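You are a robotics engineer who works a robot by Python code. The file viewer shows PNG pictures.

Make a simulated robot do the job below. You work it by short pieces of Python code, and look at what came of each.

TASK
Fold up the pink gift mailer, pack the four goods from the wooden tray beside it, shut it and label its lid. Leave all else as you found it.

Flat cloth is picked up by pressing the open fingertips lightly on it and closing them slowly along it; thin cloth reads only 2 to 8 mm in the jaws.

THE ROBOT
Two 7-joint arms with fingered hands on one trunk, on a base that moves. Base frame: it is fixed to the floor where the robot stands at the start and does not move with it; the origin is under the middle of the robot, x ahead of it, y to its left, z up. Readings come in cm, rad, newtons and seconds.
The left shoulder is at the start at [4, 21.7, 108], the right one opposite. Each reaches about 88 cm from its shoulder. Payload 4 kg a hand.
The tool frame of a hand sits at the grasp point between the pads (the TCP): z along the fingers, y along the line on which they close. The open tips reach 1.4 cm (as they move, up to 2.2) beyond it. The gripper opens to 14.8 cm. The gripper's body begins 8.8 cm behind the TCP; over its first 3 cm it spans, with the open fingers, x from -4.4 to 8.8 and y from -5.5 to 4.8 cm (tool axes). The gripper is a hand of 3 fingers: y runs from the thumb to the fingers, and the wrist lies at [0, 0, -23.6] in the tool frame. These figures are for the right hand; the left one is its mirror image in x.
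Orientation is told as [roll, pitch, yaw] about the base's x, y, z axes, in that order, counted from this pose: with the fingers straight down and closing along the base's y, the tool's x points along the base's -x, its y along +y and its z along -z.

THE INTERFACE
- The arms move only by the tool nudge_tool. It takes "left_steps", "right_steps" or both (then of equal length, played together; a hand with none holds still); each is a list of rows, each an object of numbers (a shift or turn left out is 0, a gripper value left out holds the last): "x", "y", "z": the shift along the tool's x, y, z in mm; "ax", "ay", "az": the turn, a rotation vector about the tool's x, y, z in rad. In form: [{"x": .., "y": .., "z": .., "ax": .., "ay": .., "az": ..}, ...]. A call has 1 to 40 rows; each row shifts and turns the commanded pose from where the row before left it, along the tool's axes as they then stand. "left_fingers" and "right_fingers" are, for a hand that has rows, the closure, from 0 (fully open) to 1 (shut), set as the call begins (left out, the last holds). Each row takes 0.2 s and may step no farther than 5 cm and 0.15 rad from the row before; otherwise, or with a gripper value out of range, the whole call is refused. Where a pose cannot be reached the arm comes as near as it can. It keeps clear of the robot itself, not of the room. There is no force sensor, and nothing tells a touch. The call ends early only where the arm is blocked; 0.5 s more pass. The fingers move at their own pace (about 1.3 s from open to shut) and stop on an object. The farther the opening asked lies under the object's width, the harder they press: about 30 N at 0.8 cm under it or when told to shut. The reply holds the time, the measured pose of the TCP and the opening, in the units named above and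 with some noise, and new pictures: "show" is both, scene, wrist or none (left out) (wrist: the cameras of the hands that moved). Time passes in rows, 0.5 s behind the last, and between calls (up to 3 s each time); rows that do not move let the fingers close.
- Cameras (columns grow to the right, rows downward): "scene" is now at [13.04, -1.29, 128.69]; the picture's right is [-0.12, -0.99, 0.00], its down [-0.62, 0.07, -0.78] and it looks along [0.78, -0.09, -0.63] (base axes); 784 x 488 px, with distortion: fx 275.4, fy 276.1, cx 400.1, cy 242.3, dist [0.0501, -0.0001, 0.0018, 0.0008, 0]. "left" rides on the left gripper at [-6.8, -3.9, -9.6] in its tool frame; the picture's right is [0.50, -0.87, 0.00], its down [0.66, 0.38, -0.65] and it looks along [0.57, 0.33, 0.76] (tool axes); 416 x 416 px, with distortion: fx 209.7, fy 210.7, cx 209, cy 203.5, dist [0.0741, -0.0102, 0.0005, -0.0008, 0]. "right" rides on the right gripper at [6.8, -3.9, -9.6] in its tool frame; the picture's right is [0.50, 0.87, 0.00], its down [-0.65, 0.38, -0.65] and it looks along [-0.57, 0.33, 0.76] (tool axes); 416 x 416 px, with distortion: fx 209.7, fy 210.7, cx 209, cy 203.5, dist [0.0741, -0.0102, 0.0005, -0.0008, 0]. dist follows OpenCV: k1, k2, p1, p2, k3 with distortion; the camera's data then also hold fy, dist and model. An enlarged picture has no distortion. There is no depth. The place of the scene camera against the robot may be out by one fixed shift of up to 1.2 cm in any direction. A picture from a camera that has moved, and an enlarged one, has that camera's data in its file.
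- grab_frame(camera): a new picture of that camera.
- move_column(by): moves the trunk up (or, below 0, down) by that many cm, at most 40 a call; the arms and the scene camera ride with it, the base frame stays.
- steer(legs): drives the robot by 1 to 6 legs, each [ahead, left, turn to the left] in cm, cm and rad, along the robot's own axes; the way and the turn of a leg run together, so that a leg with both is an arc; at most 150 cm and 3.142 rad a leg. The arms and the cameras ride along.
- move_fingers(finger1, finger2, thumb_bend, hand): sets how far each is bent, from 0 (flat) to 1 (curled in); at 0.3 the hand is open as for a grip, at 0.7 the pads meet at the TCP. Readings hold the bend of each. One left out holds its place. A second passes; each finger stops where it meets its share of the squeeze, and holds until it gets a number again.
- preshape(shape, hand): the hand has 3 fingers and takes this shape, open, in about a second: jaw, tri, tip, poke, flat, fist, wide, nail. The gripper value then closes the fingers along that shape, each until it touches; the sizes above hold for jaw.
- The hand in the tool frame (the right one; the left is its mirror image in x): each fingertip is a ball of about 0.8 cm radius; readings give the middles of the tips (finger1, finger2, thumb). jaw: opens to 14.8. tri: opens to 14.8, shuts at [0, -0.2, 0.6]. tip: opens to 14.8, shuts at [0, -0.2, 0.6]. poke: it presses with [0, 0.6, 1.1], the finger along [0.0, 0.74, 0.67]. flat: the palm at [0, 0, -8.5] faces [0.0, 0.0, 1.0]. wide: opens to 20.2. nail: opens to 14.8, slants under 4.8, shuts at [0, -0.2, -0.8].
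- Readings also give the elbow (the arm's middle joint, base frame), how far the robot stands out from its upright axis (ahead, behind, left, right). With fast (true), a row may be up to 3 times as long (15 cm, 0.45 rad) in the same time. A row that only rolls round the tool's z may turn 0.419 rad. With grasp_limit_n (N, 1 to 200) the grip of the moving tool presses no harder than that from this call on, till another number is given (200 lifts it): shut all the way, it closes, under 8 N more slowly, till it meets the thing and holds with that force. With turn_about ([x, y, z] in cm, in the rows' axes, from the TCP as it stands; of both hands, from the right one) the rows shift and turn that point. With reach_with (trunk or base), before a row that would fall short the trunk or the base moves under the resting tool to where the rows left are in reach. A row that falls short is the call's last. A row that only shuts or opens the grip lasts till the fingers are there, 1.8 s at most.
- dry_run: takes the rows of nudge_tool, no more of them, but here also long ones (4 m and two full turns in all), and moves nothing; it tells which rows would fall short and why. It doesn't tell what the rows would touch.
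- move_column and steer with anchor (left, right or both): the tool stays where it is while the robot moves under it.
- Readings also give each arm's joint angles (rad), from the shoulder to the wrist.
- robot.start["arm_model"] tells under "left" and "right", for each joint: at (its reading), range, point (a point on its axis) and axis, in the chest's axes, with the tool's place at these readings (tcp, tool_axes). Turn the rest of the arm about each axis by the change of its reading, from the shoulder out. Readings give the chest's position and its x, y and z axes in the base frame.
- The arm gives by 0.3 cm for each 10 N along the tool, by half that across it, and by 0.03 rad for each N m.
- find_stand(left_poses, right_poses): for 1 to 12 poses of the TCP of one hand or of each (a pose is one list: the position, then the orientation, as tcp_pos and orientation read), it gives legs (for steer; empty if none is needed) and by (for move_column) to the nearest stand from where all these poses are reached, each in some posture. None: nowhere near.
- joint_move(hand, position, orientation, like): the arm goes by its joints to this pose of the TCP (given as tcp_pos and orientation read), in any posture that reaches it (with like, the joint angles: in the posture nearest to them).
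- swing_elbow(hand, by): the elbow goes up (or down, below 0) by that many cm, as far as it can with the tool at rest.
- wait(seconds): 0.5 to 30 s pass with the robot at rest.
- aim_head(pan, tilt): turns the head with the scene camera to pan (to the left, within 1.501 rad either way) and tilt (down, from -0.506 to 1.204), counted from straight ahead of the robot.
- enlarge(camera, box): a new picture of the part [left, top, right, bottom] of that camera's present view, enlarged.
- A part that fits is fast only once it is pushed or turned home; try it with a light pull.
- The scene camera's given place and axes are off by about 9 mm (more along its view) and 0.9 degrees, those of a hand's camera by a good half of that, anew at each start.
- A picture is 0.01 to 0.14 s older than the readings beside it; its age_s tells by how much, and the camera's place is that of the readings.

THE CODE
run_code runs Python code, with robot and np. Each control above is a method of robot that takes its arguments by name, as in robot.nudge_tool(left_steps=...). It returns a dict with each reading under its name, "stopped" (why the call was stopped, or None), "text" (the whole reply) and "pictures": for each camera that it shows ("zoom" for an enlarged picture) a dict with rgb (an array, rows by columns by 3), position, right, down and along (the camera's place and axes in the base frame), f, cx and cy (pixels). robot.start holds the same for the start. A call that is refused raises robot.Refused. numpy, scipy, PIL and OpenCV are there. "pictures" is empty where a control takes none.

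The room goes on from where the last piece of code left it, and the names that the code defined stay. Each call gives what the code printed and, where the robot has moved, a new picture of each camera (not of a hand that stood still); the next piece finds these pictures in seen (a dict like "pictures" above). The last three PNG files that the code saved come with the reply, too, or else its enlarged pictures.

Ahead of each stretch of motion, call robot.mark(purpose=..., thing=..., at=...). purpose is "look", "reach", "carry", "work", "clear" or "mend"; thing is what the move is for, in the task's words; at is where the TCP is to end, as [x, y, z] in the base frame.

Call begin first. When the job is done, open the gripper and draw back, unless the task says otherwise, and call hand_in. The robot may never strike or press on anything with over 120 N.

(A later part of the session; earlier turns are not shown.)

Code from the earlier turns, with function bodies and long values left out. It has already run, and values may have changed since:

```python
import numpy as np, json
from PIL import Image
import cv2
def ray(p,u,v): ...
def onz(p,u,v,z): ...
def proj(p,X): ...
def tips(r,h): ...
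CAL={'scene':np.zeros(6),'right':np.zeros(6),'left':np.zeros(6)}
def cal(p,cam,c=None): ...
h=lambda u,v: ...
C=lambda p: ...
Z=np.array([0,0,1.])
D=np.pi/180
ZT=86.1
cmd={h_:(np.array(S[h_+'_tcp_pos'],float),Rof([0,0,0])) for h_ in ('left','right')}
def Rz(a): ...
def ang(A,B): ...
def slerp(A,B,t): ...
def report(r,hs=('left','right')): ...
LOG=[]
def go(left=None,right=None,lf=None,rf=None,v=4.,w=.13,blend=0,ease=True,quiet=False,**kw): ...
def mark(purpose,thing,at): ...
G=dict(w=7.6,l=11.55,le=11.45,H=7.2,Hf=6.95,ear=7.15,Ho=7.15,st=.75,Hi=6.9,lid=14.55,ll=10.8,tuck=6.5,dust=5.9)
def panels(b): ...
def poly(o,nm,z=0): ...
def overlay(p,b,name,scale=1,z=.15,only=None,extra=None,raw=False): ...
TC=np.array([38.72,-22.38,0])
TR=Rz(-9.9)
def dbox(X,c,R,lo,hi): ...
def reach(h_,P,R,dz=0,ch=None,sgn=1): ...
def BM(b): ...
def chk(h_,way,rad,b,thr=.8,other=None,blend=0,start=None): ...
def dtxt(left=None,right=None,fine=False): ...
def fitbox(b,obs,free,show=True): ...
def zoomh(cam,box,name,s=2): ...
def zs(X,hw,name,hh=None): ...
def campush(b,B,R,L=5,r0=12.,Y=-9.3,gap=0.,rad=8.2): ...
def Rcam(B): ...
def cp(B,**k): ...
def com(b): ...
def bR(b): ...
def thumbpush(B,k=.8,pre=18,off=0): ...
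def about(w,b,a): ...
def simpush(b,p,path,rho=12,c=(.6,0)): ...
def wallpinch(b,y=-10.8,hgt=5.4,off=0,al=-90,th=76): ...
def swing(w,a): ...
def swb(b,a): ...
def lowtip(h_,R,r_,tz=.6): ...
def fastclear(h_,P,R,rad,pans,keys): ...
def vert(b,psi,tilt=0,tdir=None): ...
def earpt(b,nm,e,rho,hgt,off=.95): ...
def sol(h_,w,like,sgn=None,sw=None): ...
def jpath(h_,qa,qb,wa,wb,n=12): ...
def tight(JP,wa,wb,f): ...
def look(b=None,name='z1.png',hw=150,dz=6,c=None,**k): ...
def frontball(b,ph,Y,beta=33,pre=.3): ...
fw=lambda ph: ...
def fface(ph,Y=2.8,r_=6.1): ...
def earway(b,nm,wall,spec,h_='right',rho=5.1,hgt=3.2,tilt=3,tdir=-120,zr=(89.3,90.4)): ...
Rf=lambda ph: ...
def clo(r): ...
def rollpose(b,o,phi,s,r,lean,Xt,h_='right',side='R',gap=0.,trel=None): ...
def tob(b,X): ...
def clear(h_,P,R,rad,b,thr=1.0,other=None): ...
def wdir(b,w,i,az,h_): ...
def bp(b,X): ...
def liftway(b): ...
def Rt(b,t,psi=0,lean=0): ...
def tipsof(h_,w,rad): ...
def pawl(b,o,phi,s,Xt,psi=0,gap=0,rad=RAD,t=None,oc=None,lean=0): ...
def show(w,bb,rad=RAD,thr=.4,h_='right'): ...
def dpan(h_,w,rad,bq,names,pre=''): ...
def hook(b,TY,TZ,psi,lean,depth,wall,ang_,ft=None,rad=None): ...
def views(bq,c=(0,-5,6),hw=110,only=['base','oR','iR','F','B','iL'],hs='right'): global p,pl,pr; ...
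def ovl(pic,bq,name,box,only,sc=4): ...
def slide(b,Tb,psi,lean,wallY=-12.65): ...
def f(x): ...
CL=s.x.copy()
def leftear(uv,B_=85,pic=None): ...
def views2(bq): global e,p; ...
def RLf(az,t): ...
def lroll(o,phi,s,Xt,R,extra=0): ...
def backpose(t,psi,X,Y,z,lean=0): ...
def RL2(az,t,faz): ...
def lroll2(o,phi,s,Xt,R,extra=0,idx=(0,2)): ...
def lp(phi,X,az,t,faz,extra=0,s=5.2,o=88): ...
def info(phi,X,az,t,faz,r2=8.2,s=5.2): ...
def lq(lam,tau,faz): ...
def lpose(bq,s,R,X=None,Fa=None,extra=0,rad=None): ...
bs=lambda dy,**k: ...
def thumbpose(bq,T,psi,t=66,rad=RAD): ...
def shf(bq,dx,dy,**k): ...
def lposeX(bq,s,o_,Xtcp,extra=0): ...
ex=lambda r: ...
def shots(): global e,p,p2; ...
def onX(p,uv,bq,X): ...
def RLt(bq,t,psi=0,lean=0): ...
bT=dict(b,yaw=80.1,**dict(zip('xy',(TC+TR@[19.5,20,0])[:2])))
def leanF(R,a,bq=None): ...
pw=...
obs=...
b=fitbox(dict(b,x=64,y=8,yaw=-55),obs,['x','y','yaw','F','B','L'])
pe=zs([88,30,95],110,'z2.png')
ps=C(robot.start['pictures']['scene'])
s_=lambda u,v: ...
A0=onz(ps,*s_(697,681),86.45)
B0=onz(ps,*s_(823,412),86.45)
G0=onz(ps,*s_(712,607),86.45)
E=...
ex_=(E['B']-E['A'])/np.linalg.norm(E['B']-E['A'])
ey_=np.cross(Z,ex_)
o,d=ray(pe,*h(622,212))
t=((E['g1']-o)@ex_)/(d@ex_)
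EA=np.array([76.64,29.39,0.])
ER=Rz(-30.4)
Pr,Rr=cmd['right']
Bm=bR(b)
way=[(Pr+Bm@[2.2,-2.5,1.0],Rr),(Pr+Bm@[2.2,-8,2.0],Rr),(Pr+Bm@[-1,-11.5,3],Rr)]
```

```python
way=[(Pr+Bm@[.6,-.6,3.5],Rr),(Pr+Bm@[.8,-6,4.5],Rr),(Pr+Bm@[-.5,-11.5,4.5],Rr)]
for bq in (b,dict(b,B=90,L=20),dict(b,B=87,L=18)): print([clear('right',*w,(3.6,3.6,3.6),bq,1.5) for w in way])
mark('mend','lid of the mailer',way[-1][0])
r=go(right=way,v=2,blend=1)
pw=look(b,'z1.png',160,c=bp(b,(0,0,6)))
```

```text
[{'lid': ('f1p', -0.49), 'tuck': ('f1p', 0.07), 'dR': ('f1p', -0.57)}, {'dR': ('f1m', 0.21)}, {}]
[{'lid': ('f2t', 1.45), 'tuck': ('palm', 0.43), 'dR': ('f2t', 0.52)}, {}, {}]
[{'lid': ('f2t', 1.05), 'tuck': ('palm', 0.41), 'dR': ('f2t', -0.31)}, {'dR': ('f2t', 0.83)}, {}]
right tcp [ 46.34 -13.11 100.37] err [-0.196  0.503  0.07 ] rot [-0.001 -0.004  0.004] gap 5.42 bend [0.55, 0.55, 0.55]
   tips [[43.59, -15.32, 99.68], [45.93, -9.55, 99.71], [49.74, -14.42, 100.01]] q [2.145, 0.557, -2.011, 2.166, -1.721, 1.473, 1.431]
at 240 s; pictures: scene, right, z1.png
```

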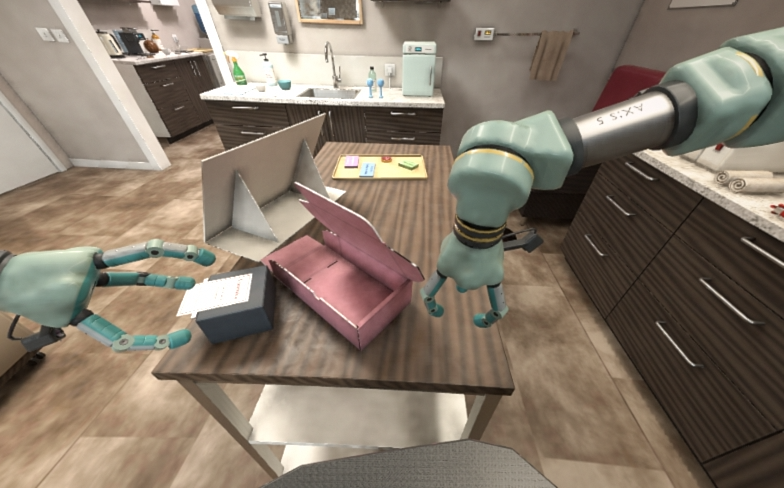

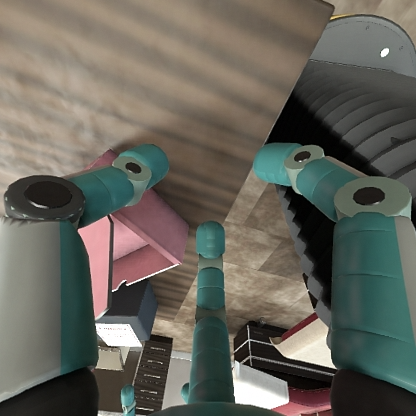

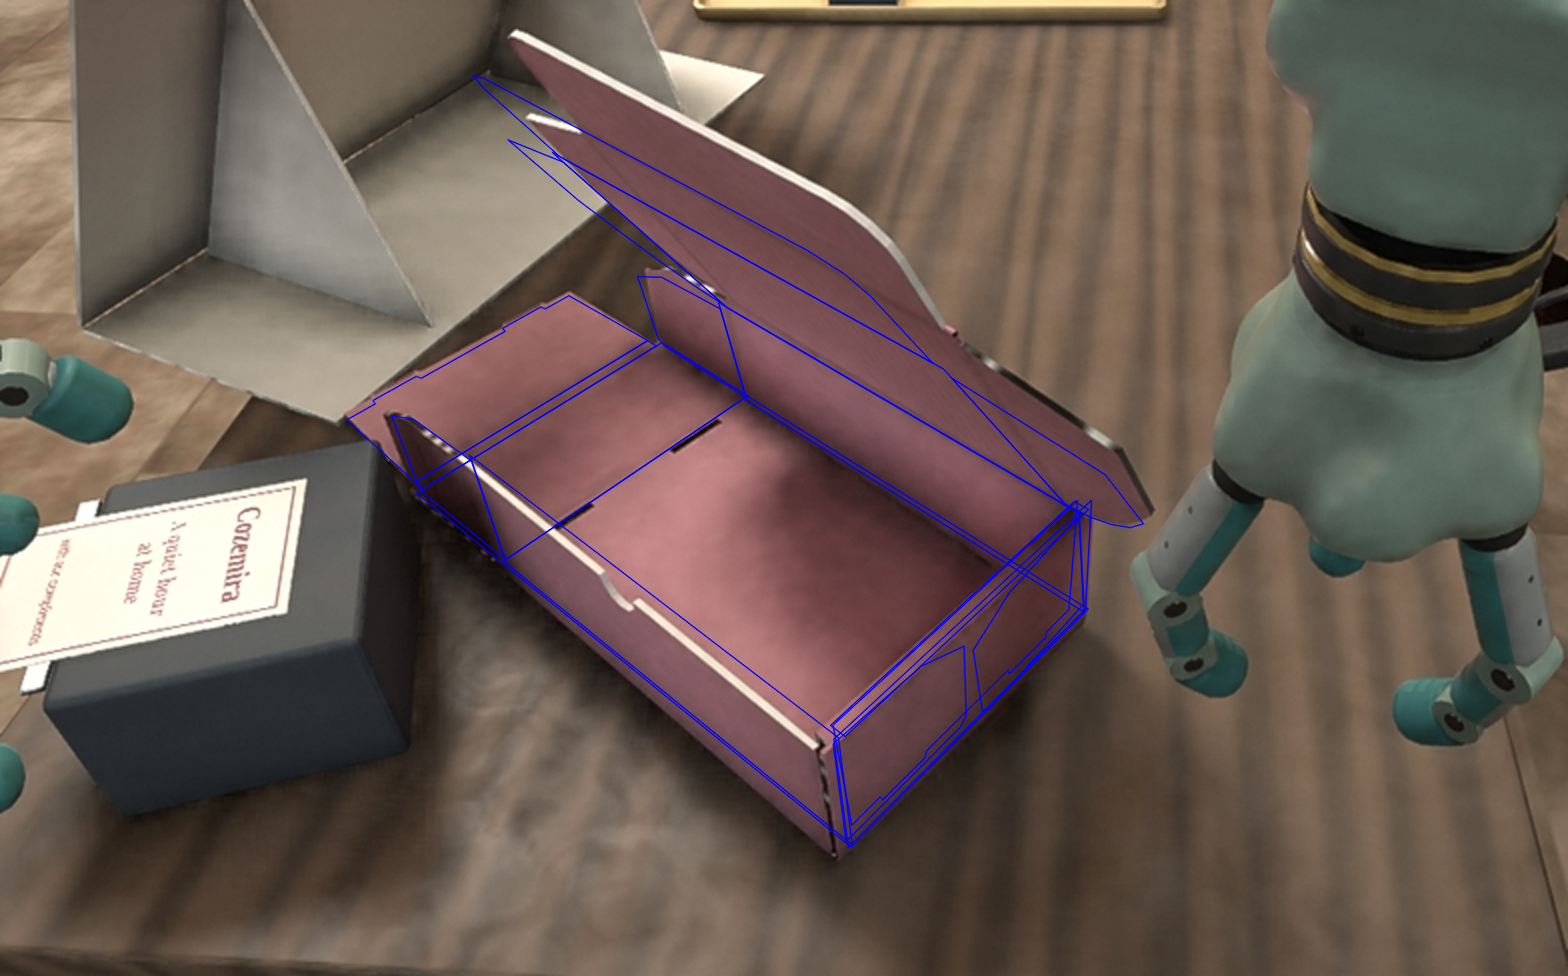

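```python
obs=[(pw,'F',G['Hf'],G['le'],h(817,747),0),(pw,'F',G['Hf'],-G['le'],h(468,460),0),(pw,'F',0,G['le'],h(833,853),-.15),
(pw,'iL',G['Hi'],7.03,h(345,415),.15),(pw,'iL',G['Hi'],-7.03,h(570,292),.15),(pw,'oR',G['Ho'],-7.7,h(830,740),-.15),(pw,'oR',0,7.7,h(1090,620),-.15),
(pw,'dL',5.9,-11.9,h(527,116),0),(pw,'dR',5.9,6.6,h(1152,513),0),(pw,'dR',5.9,11.9,h(1115,447),0),(pw,'eBL',7.15,-5.3,h(645,270),0),(pw,'eFL',7.15,5.3,h(388,415),0),(pw,'lid',G['lid'],-10.8,h(955,330),0)]
print(panels(b)['eFL'][1])
b=fitbox(b,obs,['x','y','yaw','F','B','L']);BOX=b
overlay(pw,b,'z1.png',2)
Pr,Rr=cmd['right'];print(tob(b,Pr))
g0=(bp(b,(-7.75,-1.5,4.6)),vert(b,0,9,180));bT=dict(b,x=bT['x'],y=bT['y'],yaw=80.1)
way=[(bp(b,(-8,-22,14)),slerp(Rr,g0[1],.5)),(bp(b,(-11.5,-11,13)),g0[1]),(bp(b,(-9.6,-2,11)),g0[1]),(bp(b,(-8.6,-1.5,8.6)),g0[1])]
print(chk('right',way,(3.6,3.6,3.6),b,3,blend=2.5),clear('right',*g0,(3.6,3.6,3.6),b,3),dtxt(right=way+[g0],fine=True),reach('right',*g0))
```

```text
[(0, 0.3), (6.75, 0.3), (7.15, 0.7), (7.15, 5.3), (4.7, 6.5), (0, 6.75)]
{'x': 62.6, 'y': 5.98, 'yaw': -47.0, 'F': 88.74, 'B': 95.23, 'L': 20.09} res [ 1.5 -1.1 -3.6 -2.4  1.3 -0.5  2.  -0.3  1.3  0.4 -1.2  2.7 -2.1 -1.9  0.7 -0.  -2.2 -1.3  0.9  0.4 -1.1  1.2 -0.8 -0.5  2.9  2.8]
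[  3.38 -25.11  14.  ]
{'F': ('f0t', 1.58, 34, [55.6, 11.3, 94.9])} {'F': ('f0t', 0.72)} every row is in reach d=56 sw [50, 150] best 90 mg 0.27 q [1.54, -0.13, -1.59, 1.26, -2.39, 2.01, 1.54]
at 240 s; pictures: scene, z1.png
```

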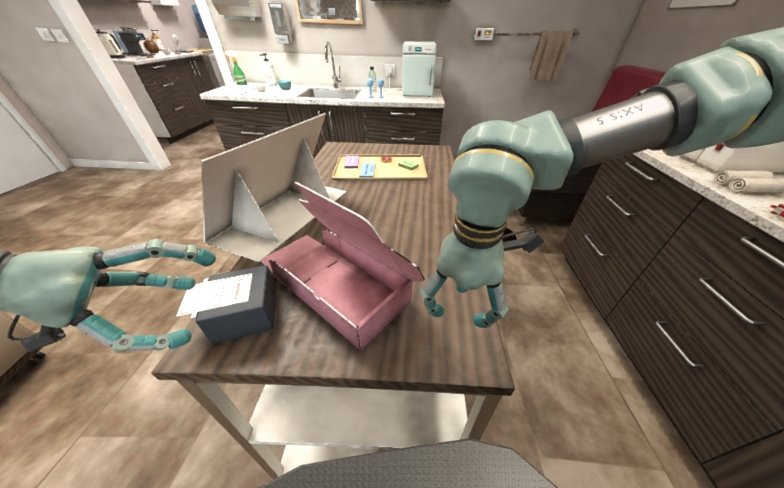

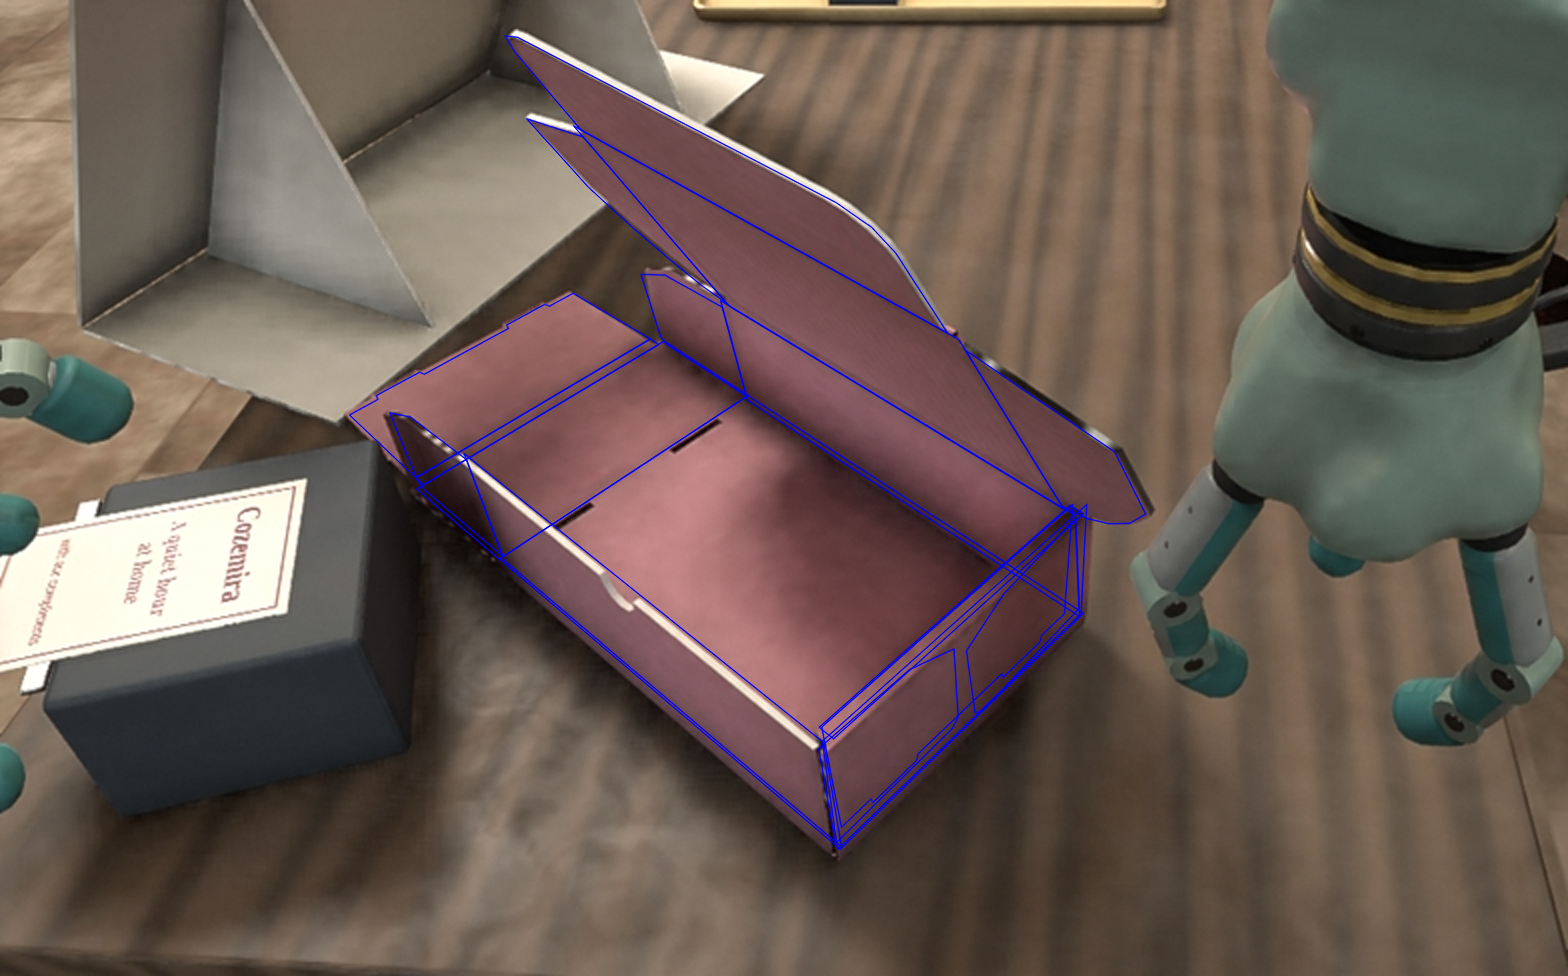

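```python
g0=(bp(b,(-7.6,-1.5,4.6)),g0[1])
way2=way[:3]+[(bp(b,(-8.7,-1.5,7.6)),g0[1]),g0]
print(chk('right',way2,(3.6,3.6,3.6),b,2.5,blend=1.5,other=(*cmd['left'],(5.8,5.8,5.8))))
mark('reach','front wall of the mailer',g0[0])
r=go(right=way2,v=3,w=.12,blend=1.5)
print([tob(b,x).tolist() for x in tips(r,'right')])
pw=look(b,'z1.png',160,c=bp(b,(0,0,6)))
```

```text
{'F': ('f0t', 0.57, 38, [56.3, 10.5, 90.9])}
right tcp [56.32 10.68 90.71] err [ 0.004  0.161 -0.19 ] rot [-0.002  0.001 -0.004] gap 5.42 bend [0.55, 0.55, 0.55]
   tips [[52.94, 9.77, 89.89], [57.47, 14.04, 89.9], [58.88, 8.05, 90.66]] q [1.836, -0.202, -2.037, 1.279, -1.719, 1.501, 1.765]
[[-9.36, -4.48, 3.59], [-9.39, 1.75, 3.6], [-4.05, -1.31, 4.36]]
at 244 s; pictures: scene, right, z1.png
```

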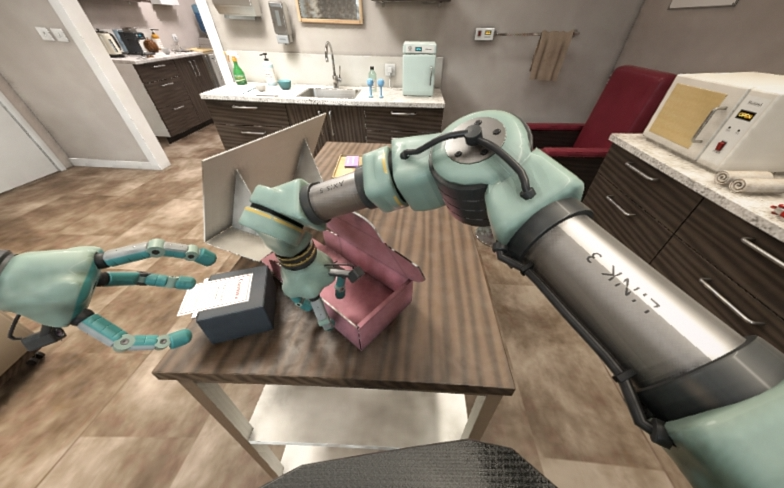

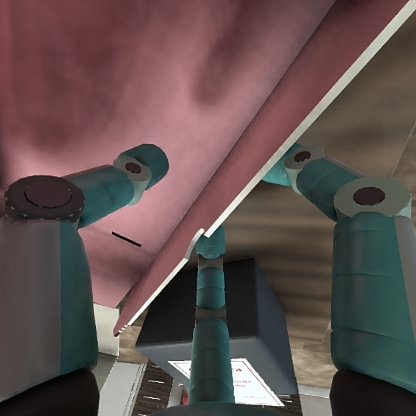

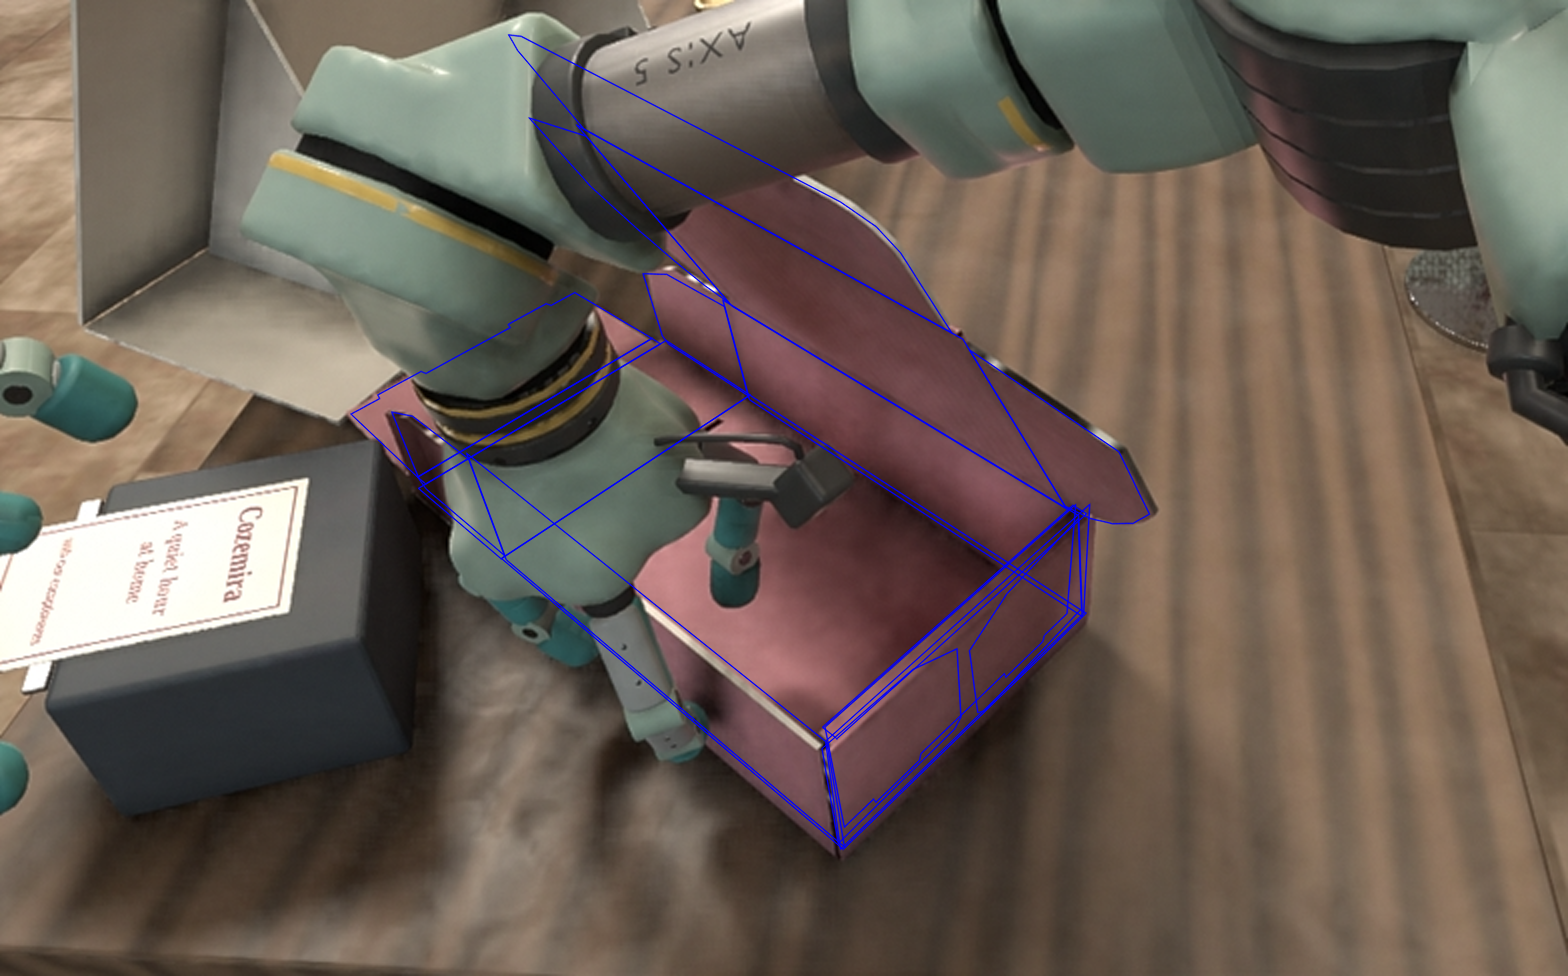

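```python
mark('reach','front wall of the mailer',g0[0])
r=robot.nudge_tool(right_steps=[{}],right_fingers=1.);last=r;report(r,['right'])
bg=shf(b,.55,0)
def held(bq,bg=None,g=None):
    Q=bR(bq)@bR(bg).T;return (Q@(g[0]-[bg['x'],bg['y'],0])+[bq['x'],bq['y'],0],Q@g[1])
bw1=[dict(b,x=62.8,y=-1,yaw=-45),dict(b,x=61.8,y=-9.5,yaw=-33)]
way=[held(q,bg,g0) for q in bw1];print(dtxt(right=way,fine=True))
if r['right_finger_gap']<1:
    mark('mend','mailer',way[-1][0])
    r=go(right=way,v=2.5,w=.08,blend=1.5)
pw=look(bw1[-1],'z1.png',170,c=bp(bw1[-1],(0,3,6)))
```

```text
right tcp [56.33 10.68 90.69] err [ 0.014  0.161 -0.21 ] rot [-0.001  0.002 -0.004] gap 0.05 bend [0.71, 0.71, 0.7]
   tips [[55.65, 10.66, 90.14], [56.35, 11.32, 90.06], [56.95, 9.99, 90.22]] q [1.836, -0.202, -2.037, 1.279, -1.717, 1.501, 1.765]
every row is in reach
right tcp [54.15 -6.26 90.9 ] err [0.002 0.059 0.   ] rot [-0.002  0.     0.004] gap 0.05 bend [0.71, 0.71, 0.7]
   tips [[53.5, -6.45, 90.35], [54.01, -5.64, 90.27], [54.92, -6.77, 90.43]] q [1.932, 0.255, -2.114, 1.848, -1.859, 1.342, 1.698]
at 249 s; pictures: scene, right, z1.png
```

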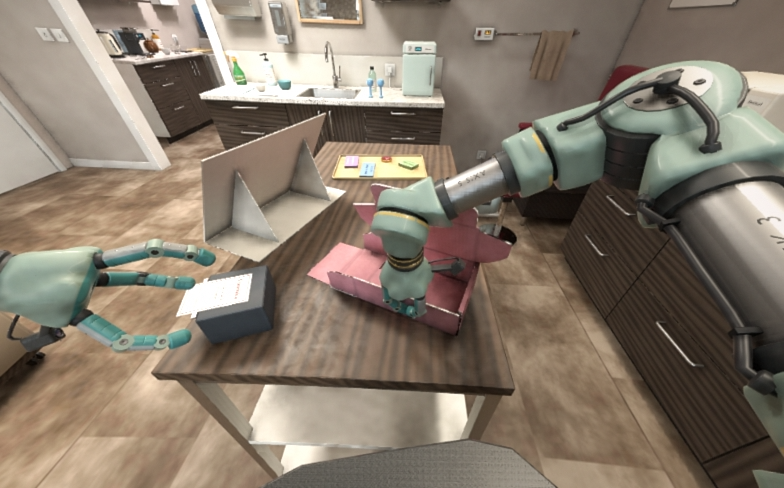

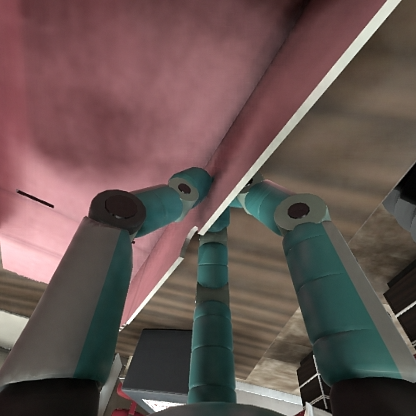

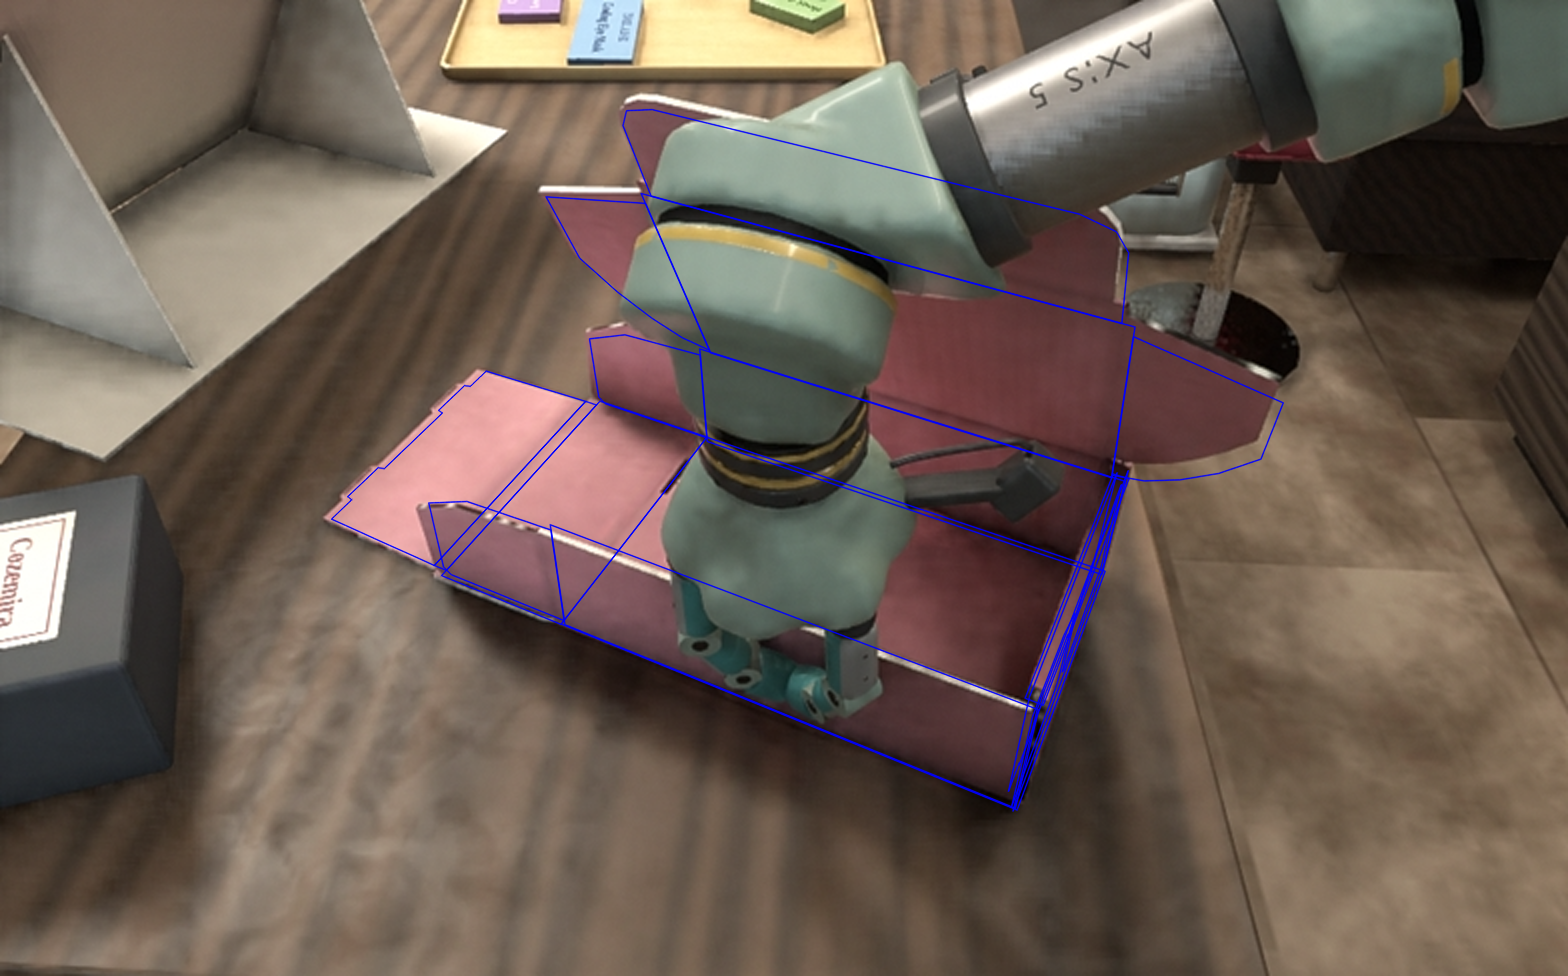

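```python
bT=dict(b,x=61.37,y=-6.03,yaw=80.1)
bw2=[dict(b,x=61.8,y=-9.7,yaw=y) for y in (-18,-3,12,27)]+[dict(b,x=61.7,y=-9,yaw=42),dict(b,x=61.6,y=-8,yaw=55),dict(b,x=61.5,y=-7,yaw=68),bT]
wayR=[held(q,bg,g0) for q in bw2]
def dispd(q):
    O=panels(q);P=np.concatenate([np.concatenate([np.linspace(a,c,12) for a,c in zip(poly(O,n,0),np.roll(poly(O,n,0),1,0))]) for n in O])
    return dbox(P,np.array([55.65,21.44,0]),Rz(9.5),(0,0,ZT),(10.5,10.6,ZT+8.5)).min().round(1)
print([dispd(dict(b,x=61.8,y=-9.7,yaw=y)) for y in range(-30,40,8)])
ex_,ey_=ER[:,0],ER[:,1];nout=ey_*np.cos(29.7*D)+Z*np.sin(29.7*D)
Ge=EA+ex_*2.2+ey_*11.1+Z*100-nout*.6
zt=Rz(3)@(ex_*np.cos(14*D)-Z*np.sin(14*D));yt=-nout-zt*(zt@-nout);yt/=np.linalg.norm(yt);Re=np.stack([np.cross(yt,zt),yt,zt],1)
ge=(Ge,Re);pre=(Ge-ex_*7.5+Z*1.2,Re)
th=-9.16-(-30.4);Qe=Rz(th);pole=np.linalg.solve((np.eye(3)-Qe)[:2,:2],(A0-Qe@E['A'])[:2]);print('pole',pole)
pole=np.r_[pole,0];pull=[(pole+Rz(a)@(Ge-pole),Rz(a)@Re) for a in np.linspace(0,th,5)[1:]]
print(np.round(Ge,1),np.round(pull[-1][0],1),np.degrees(ang(cmd['left'][1],Re)),reach('left',*ge),reach('left',*pull[-1]))
wayL=[(np.array([62,39,105.]),slerp(cmd['left'][1],Re,.6)),pre]
print(chk('left',wayL,(5,5,5),None,3,blend=3),[clear('left',*w,(1,1,1),bT,3) for w in [ge]+pull])
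print(dtxt(left=wayL,right=wayR,fine=True));print(dtxt(left=wayL+[ge]+pull,fine=True))
```

```text
[np.float64(7.1), np.float64(5.6), np.float64(4.8), np.float64(4.5), np.float64(4.6), np.float64(5.0), np.float64(4.5), np.float64(4.5), np.float64(6.0)]
pole [114.288   9.242]
[83.9 37.4 99.7] [75.8 24.5 99.7] 59.09231239504086 d=60 sw [-20, 140] best 30 mg 0.88 q [0.95, 0.58, -0.23, 0.92, -1.93, 0.99, -0.13] d=44 sw [100, 120] best 120 mg 0.11 q [1.8, 0.75, -2.28, 1.83, 2.74, 1.03, 2.89]
{} [{'easel': ('f1t', -3.75)}, {'easel': ('f1t', -3.17)}, {'easel': ('f2t', -2.53)}, {'easel': ('f2m', 0.74)}, {'disp': ('cam', 2.06)}]
every row is in reach
every row is in reach
at 249 s; pictures: scene
```

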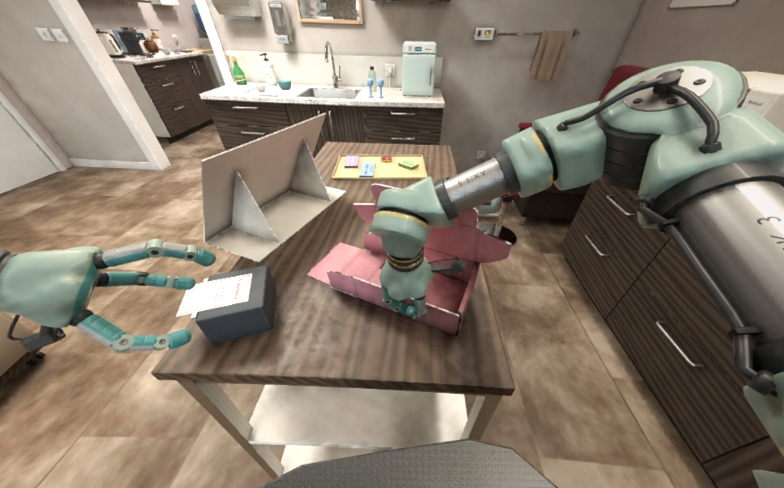

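```python
Ge=EA+ex_*2.2+ey_*10.3+Z*101.4-nout*.6
zt=Rz(3)@(ex_*np.cos(18*D)-Z*np.sin(18*D));yt=-nout-zt*(zt@-nout);yt/=np.linalg.norm(yt);Re=np.stack([np.cross(yt,zt),yt,zt],1)
ge=(Ge,Re);pre=(Ge-ex_*7.5+Z*1.2,Re);pull=[(pole+Rz(a)@(Ge-pole),Rz(a)@Re) for a in np.linspace(0,th,5)[1:]]
wayL=[(np.array([62,38,105.5]),slerp(cmd['left'][1],Re,.6)),pre]
t1=dtxt(left=wayL+[ge]+pull,fine=True);print(t1)
if 'every row' in t1:
    mark('carry','mailer',wayR[-1][0])
    r=go(left=wayL,right=wayR,lf=clo(5),v=3,w=.1,blend=1.5)
    pw=look(bT,'z1.png',190,c=bp(bT,(0,6,6)))
    pe=zs([82,36,100],70,'z2.png');pl=zoomh('left',[0,0,416,416],'z3.png')
    print([np.round([(x-EA)@ex_,(x-EA)@ey_,x[2]],1) for x in tips(last,'left')])
```

```text
every row is in reach
left tcp [ 77.14  40.7  102.92] err [0.123 0.194 0.617] rot [ 0.006 -0.003 -0.002] gap 8.32 bend [0.48, 0.47, 0.47]
   tips [[76.12, 41.11, 98.09], [76.36, 36.23, 105.14], [80.17, 43.97, 105.1]] q [1.497, 1.101, -1.635, 1.285, -0.675, 0.389, -0.103]
right tcp [ 61.33 -14.31  90.84] err [-0.116  0.007 -0.06 ] rot [-0.004  0.002 -0.004] gap 0.06 bend [0.71, 0.71, 0.7]
   tips [[61.75, -14.84, 90.29], [60.81, -14.68, 90.21], [61.5, -13.4, 90.37]] q [1.895, 0.49, -2.168, 1.562, -1.503, 1.192, -0.841]
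[array([-6.4,  9.8, 98.1]), array([ -3.7,   5.8, 105.1]), array([ -4.3,  14.4, 105.1])]
at 254 s; pictures: scene, right, left, z1.png, z2.png, z3.png
```

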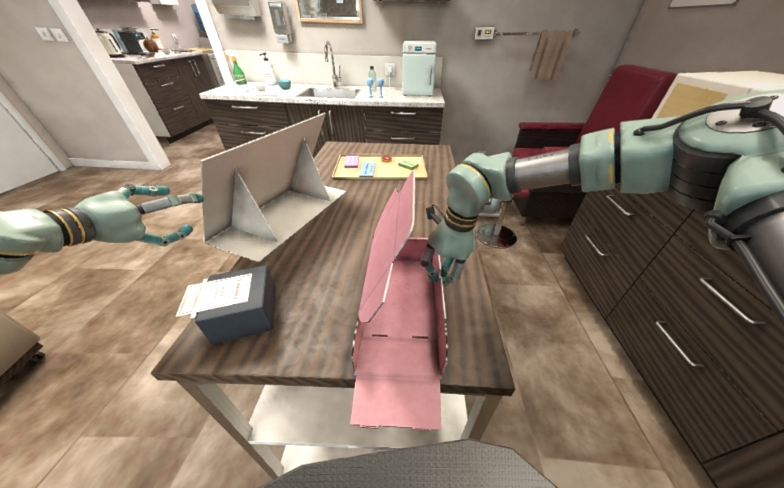

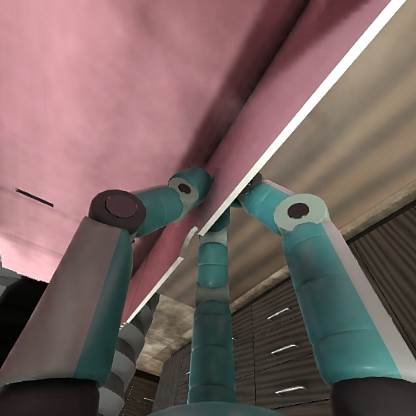

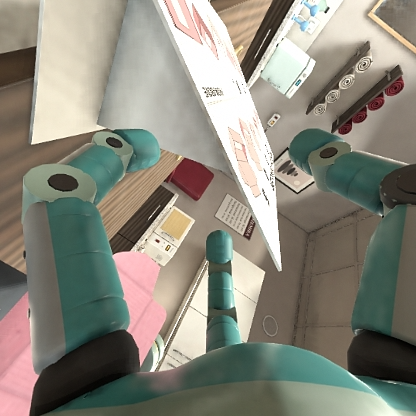

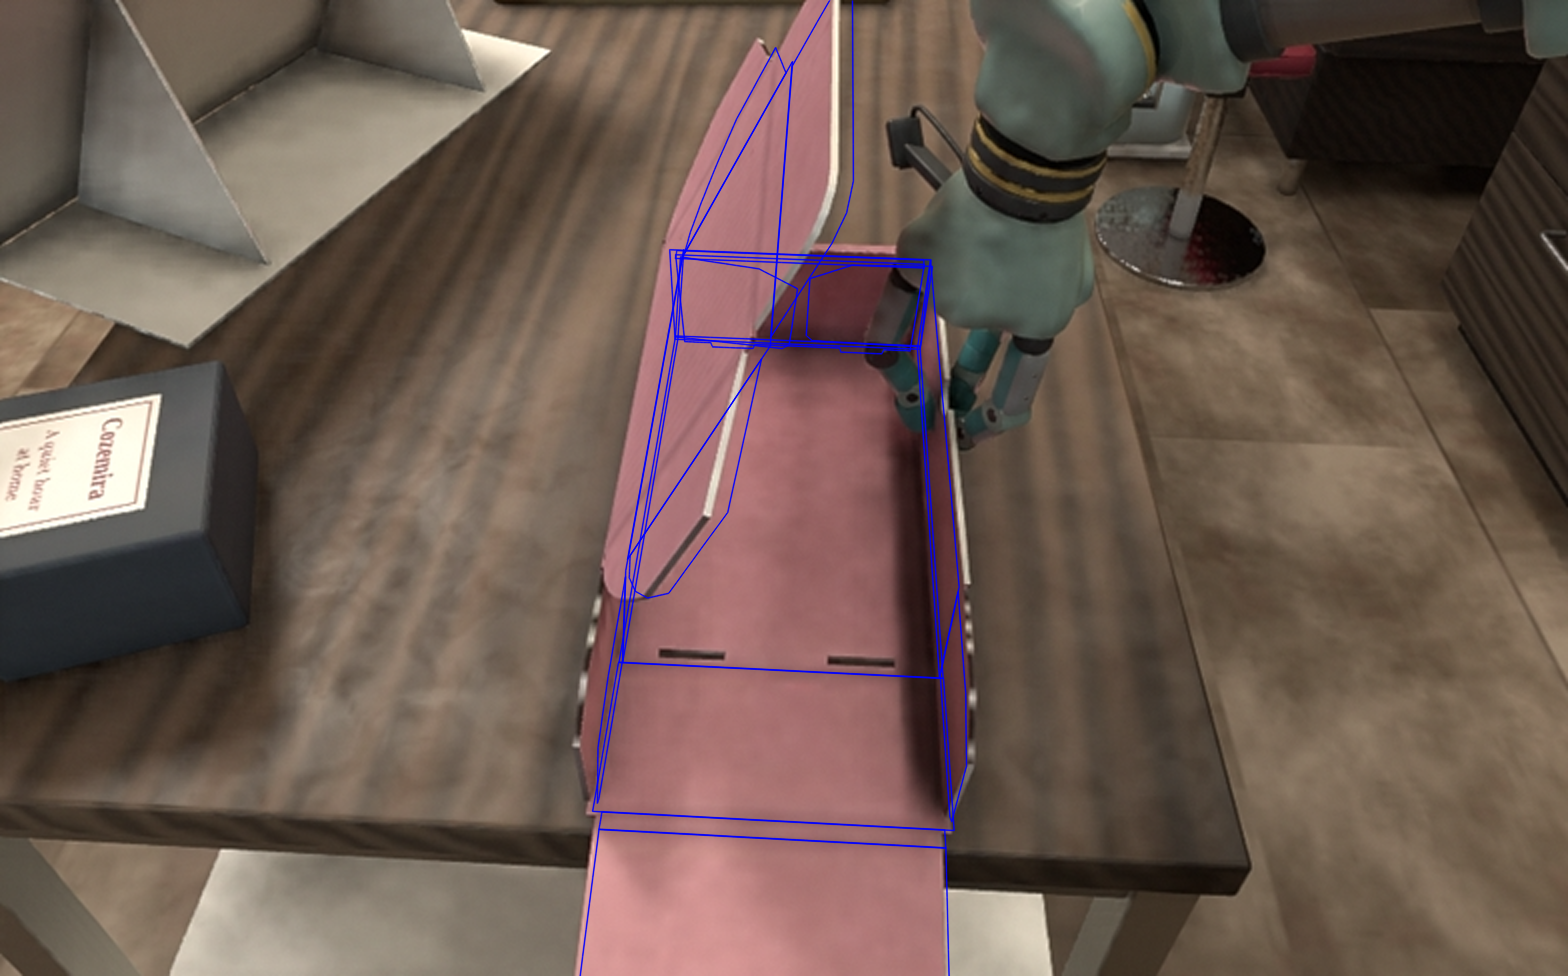

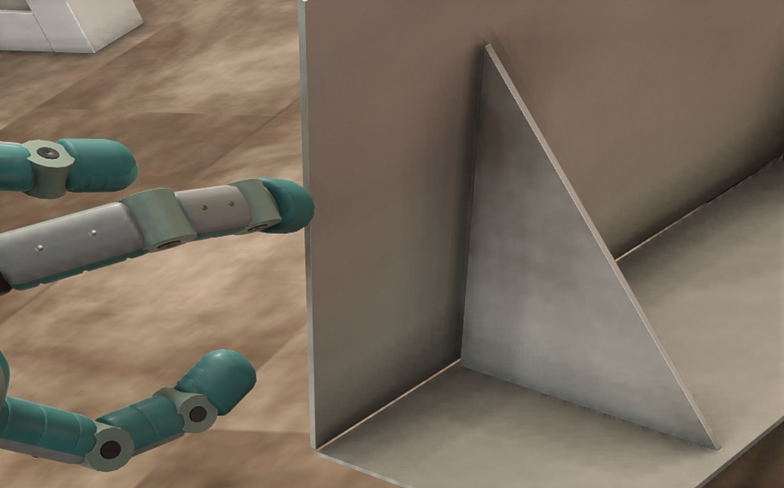

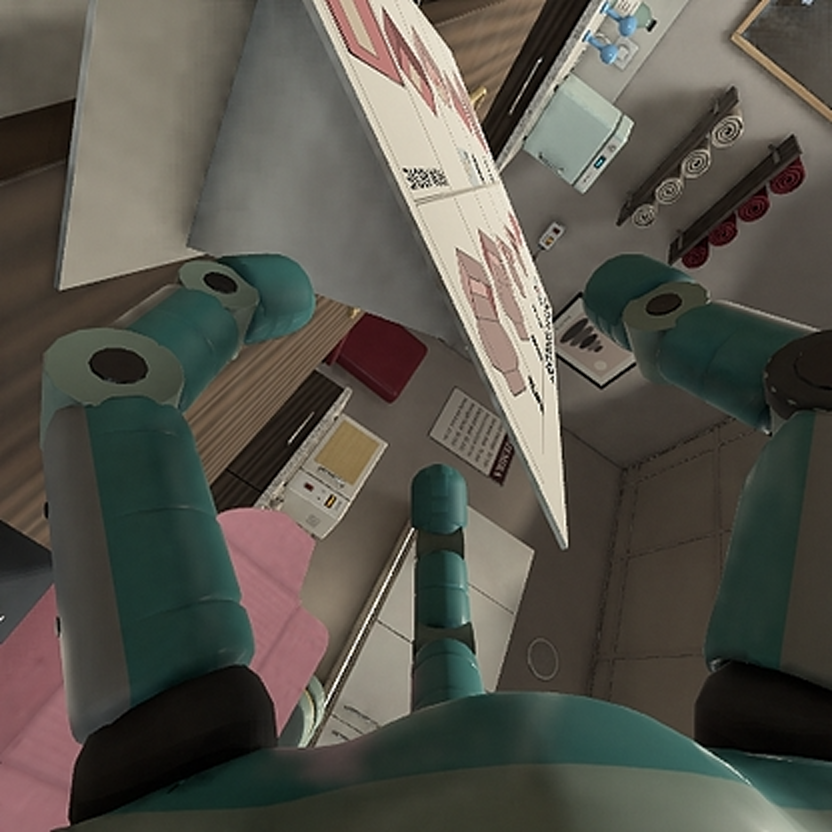

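```python
print(CAL,CL)
pe2=zs([82,36,100],110,'z2.png')
Ptop=np.array([78.57,32.94,112.45]);Pbot=E['Cn']
im=cv2.resize(pl['rgb'].copy(),None,fx=2,fy=2,interpolation=cv2.INTER_CUBIC)
uv=(proj(pl,np.linspace(Pbot,Ptop,10))+.5)*2-.5
for u,v in uv: cv2.circle(im,(int(u),int(v)),4,(0,255,0),1)
for X in [E['A'],E['g1']]+list(tips(last,'left')):
    u,v=(proj(pl,X)[0]+.5)*2-.5;cv2.circle(im,(int(u),int(v)),5,(255,255,0),1)
Image.fromarray(im).save('z1.png')
e=cal(robot.enlarge(camera='left',box=[140,0,300,160])['pictures']['zoom'],'left');e2=cal(robot.enlarge(camera='left',box=[180,80,320,280])['pictures']['zoom'],'left')
Image.fromarray(np.clip(e['rgb']*1.3,0,255).astype(np.uint8)).resize((1000,1000),Image.BICUBIC).save('z2.png')
Image.fromarray(np.clip(e2['rgb']*1.3,0,255).astype(np.uint8)).resize((840,1200),Image.BICUBIC).save('z3.png')
```

```text
{'scene': array([-1.541,  0.568,  0.486, -0.001,  0.014, -0.002]), 'right': array([-0.004,  0.17 ,  0.09 , -0.005,  0.003, -0.001]), 'left': array([0., 0., 0., 0., 0., 0.])} [-0.895  0.723 -1.04   0.017 -0.002 -0.004]
at 254 s; pictures: z1.png, z2.png, z3.png
```

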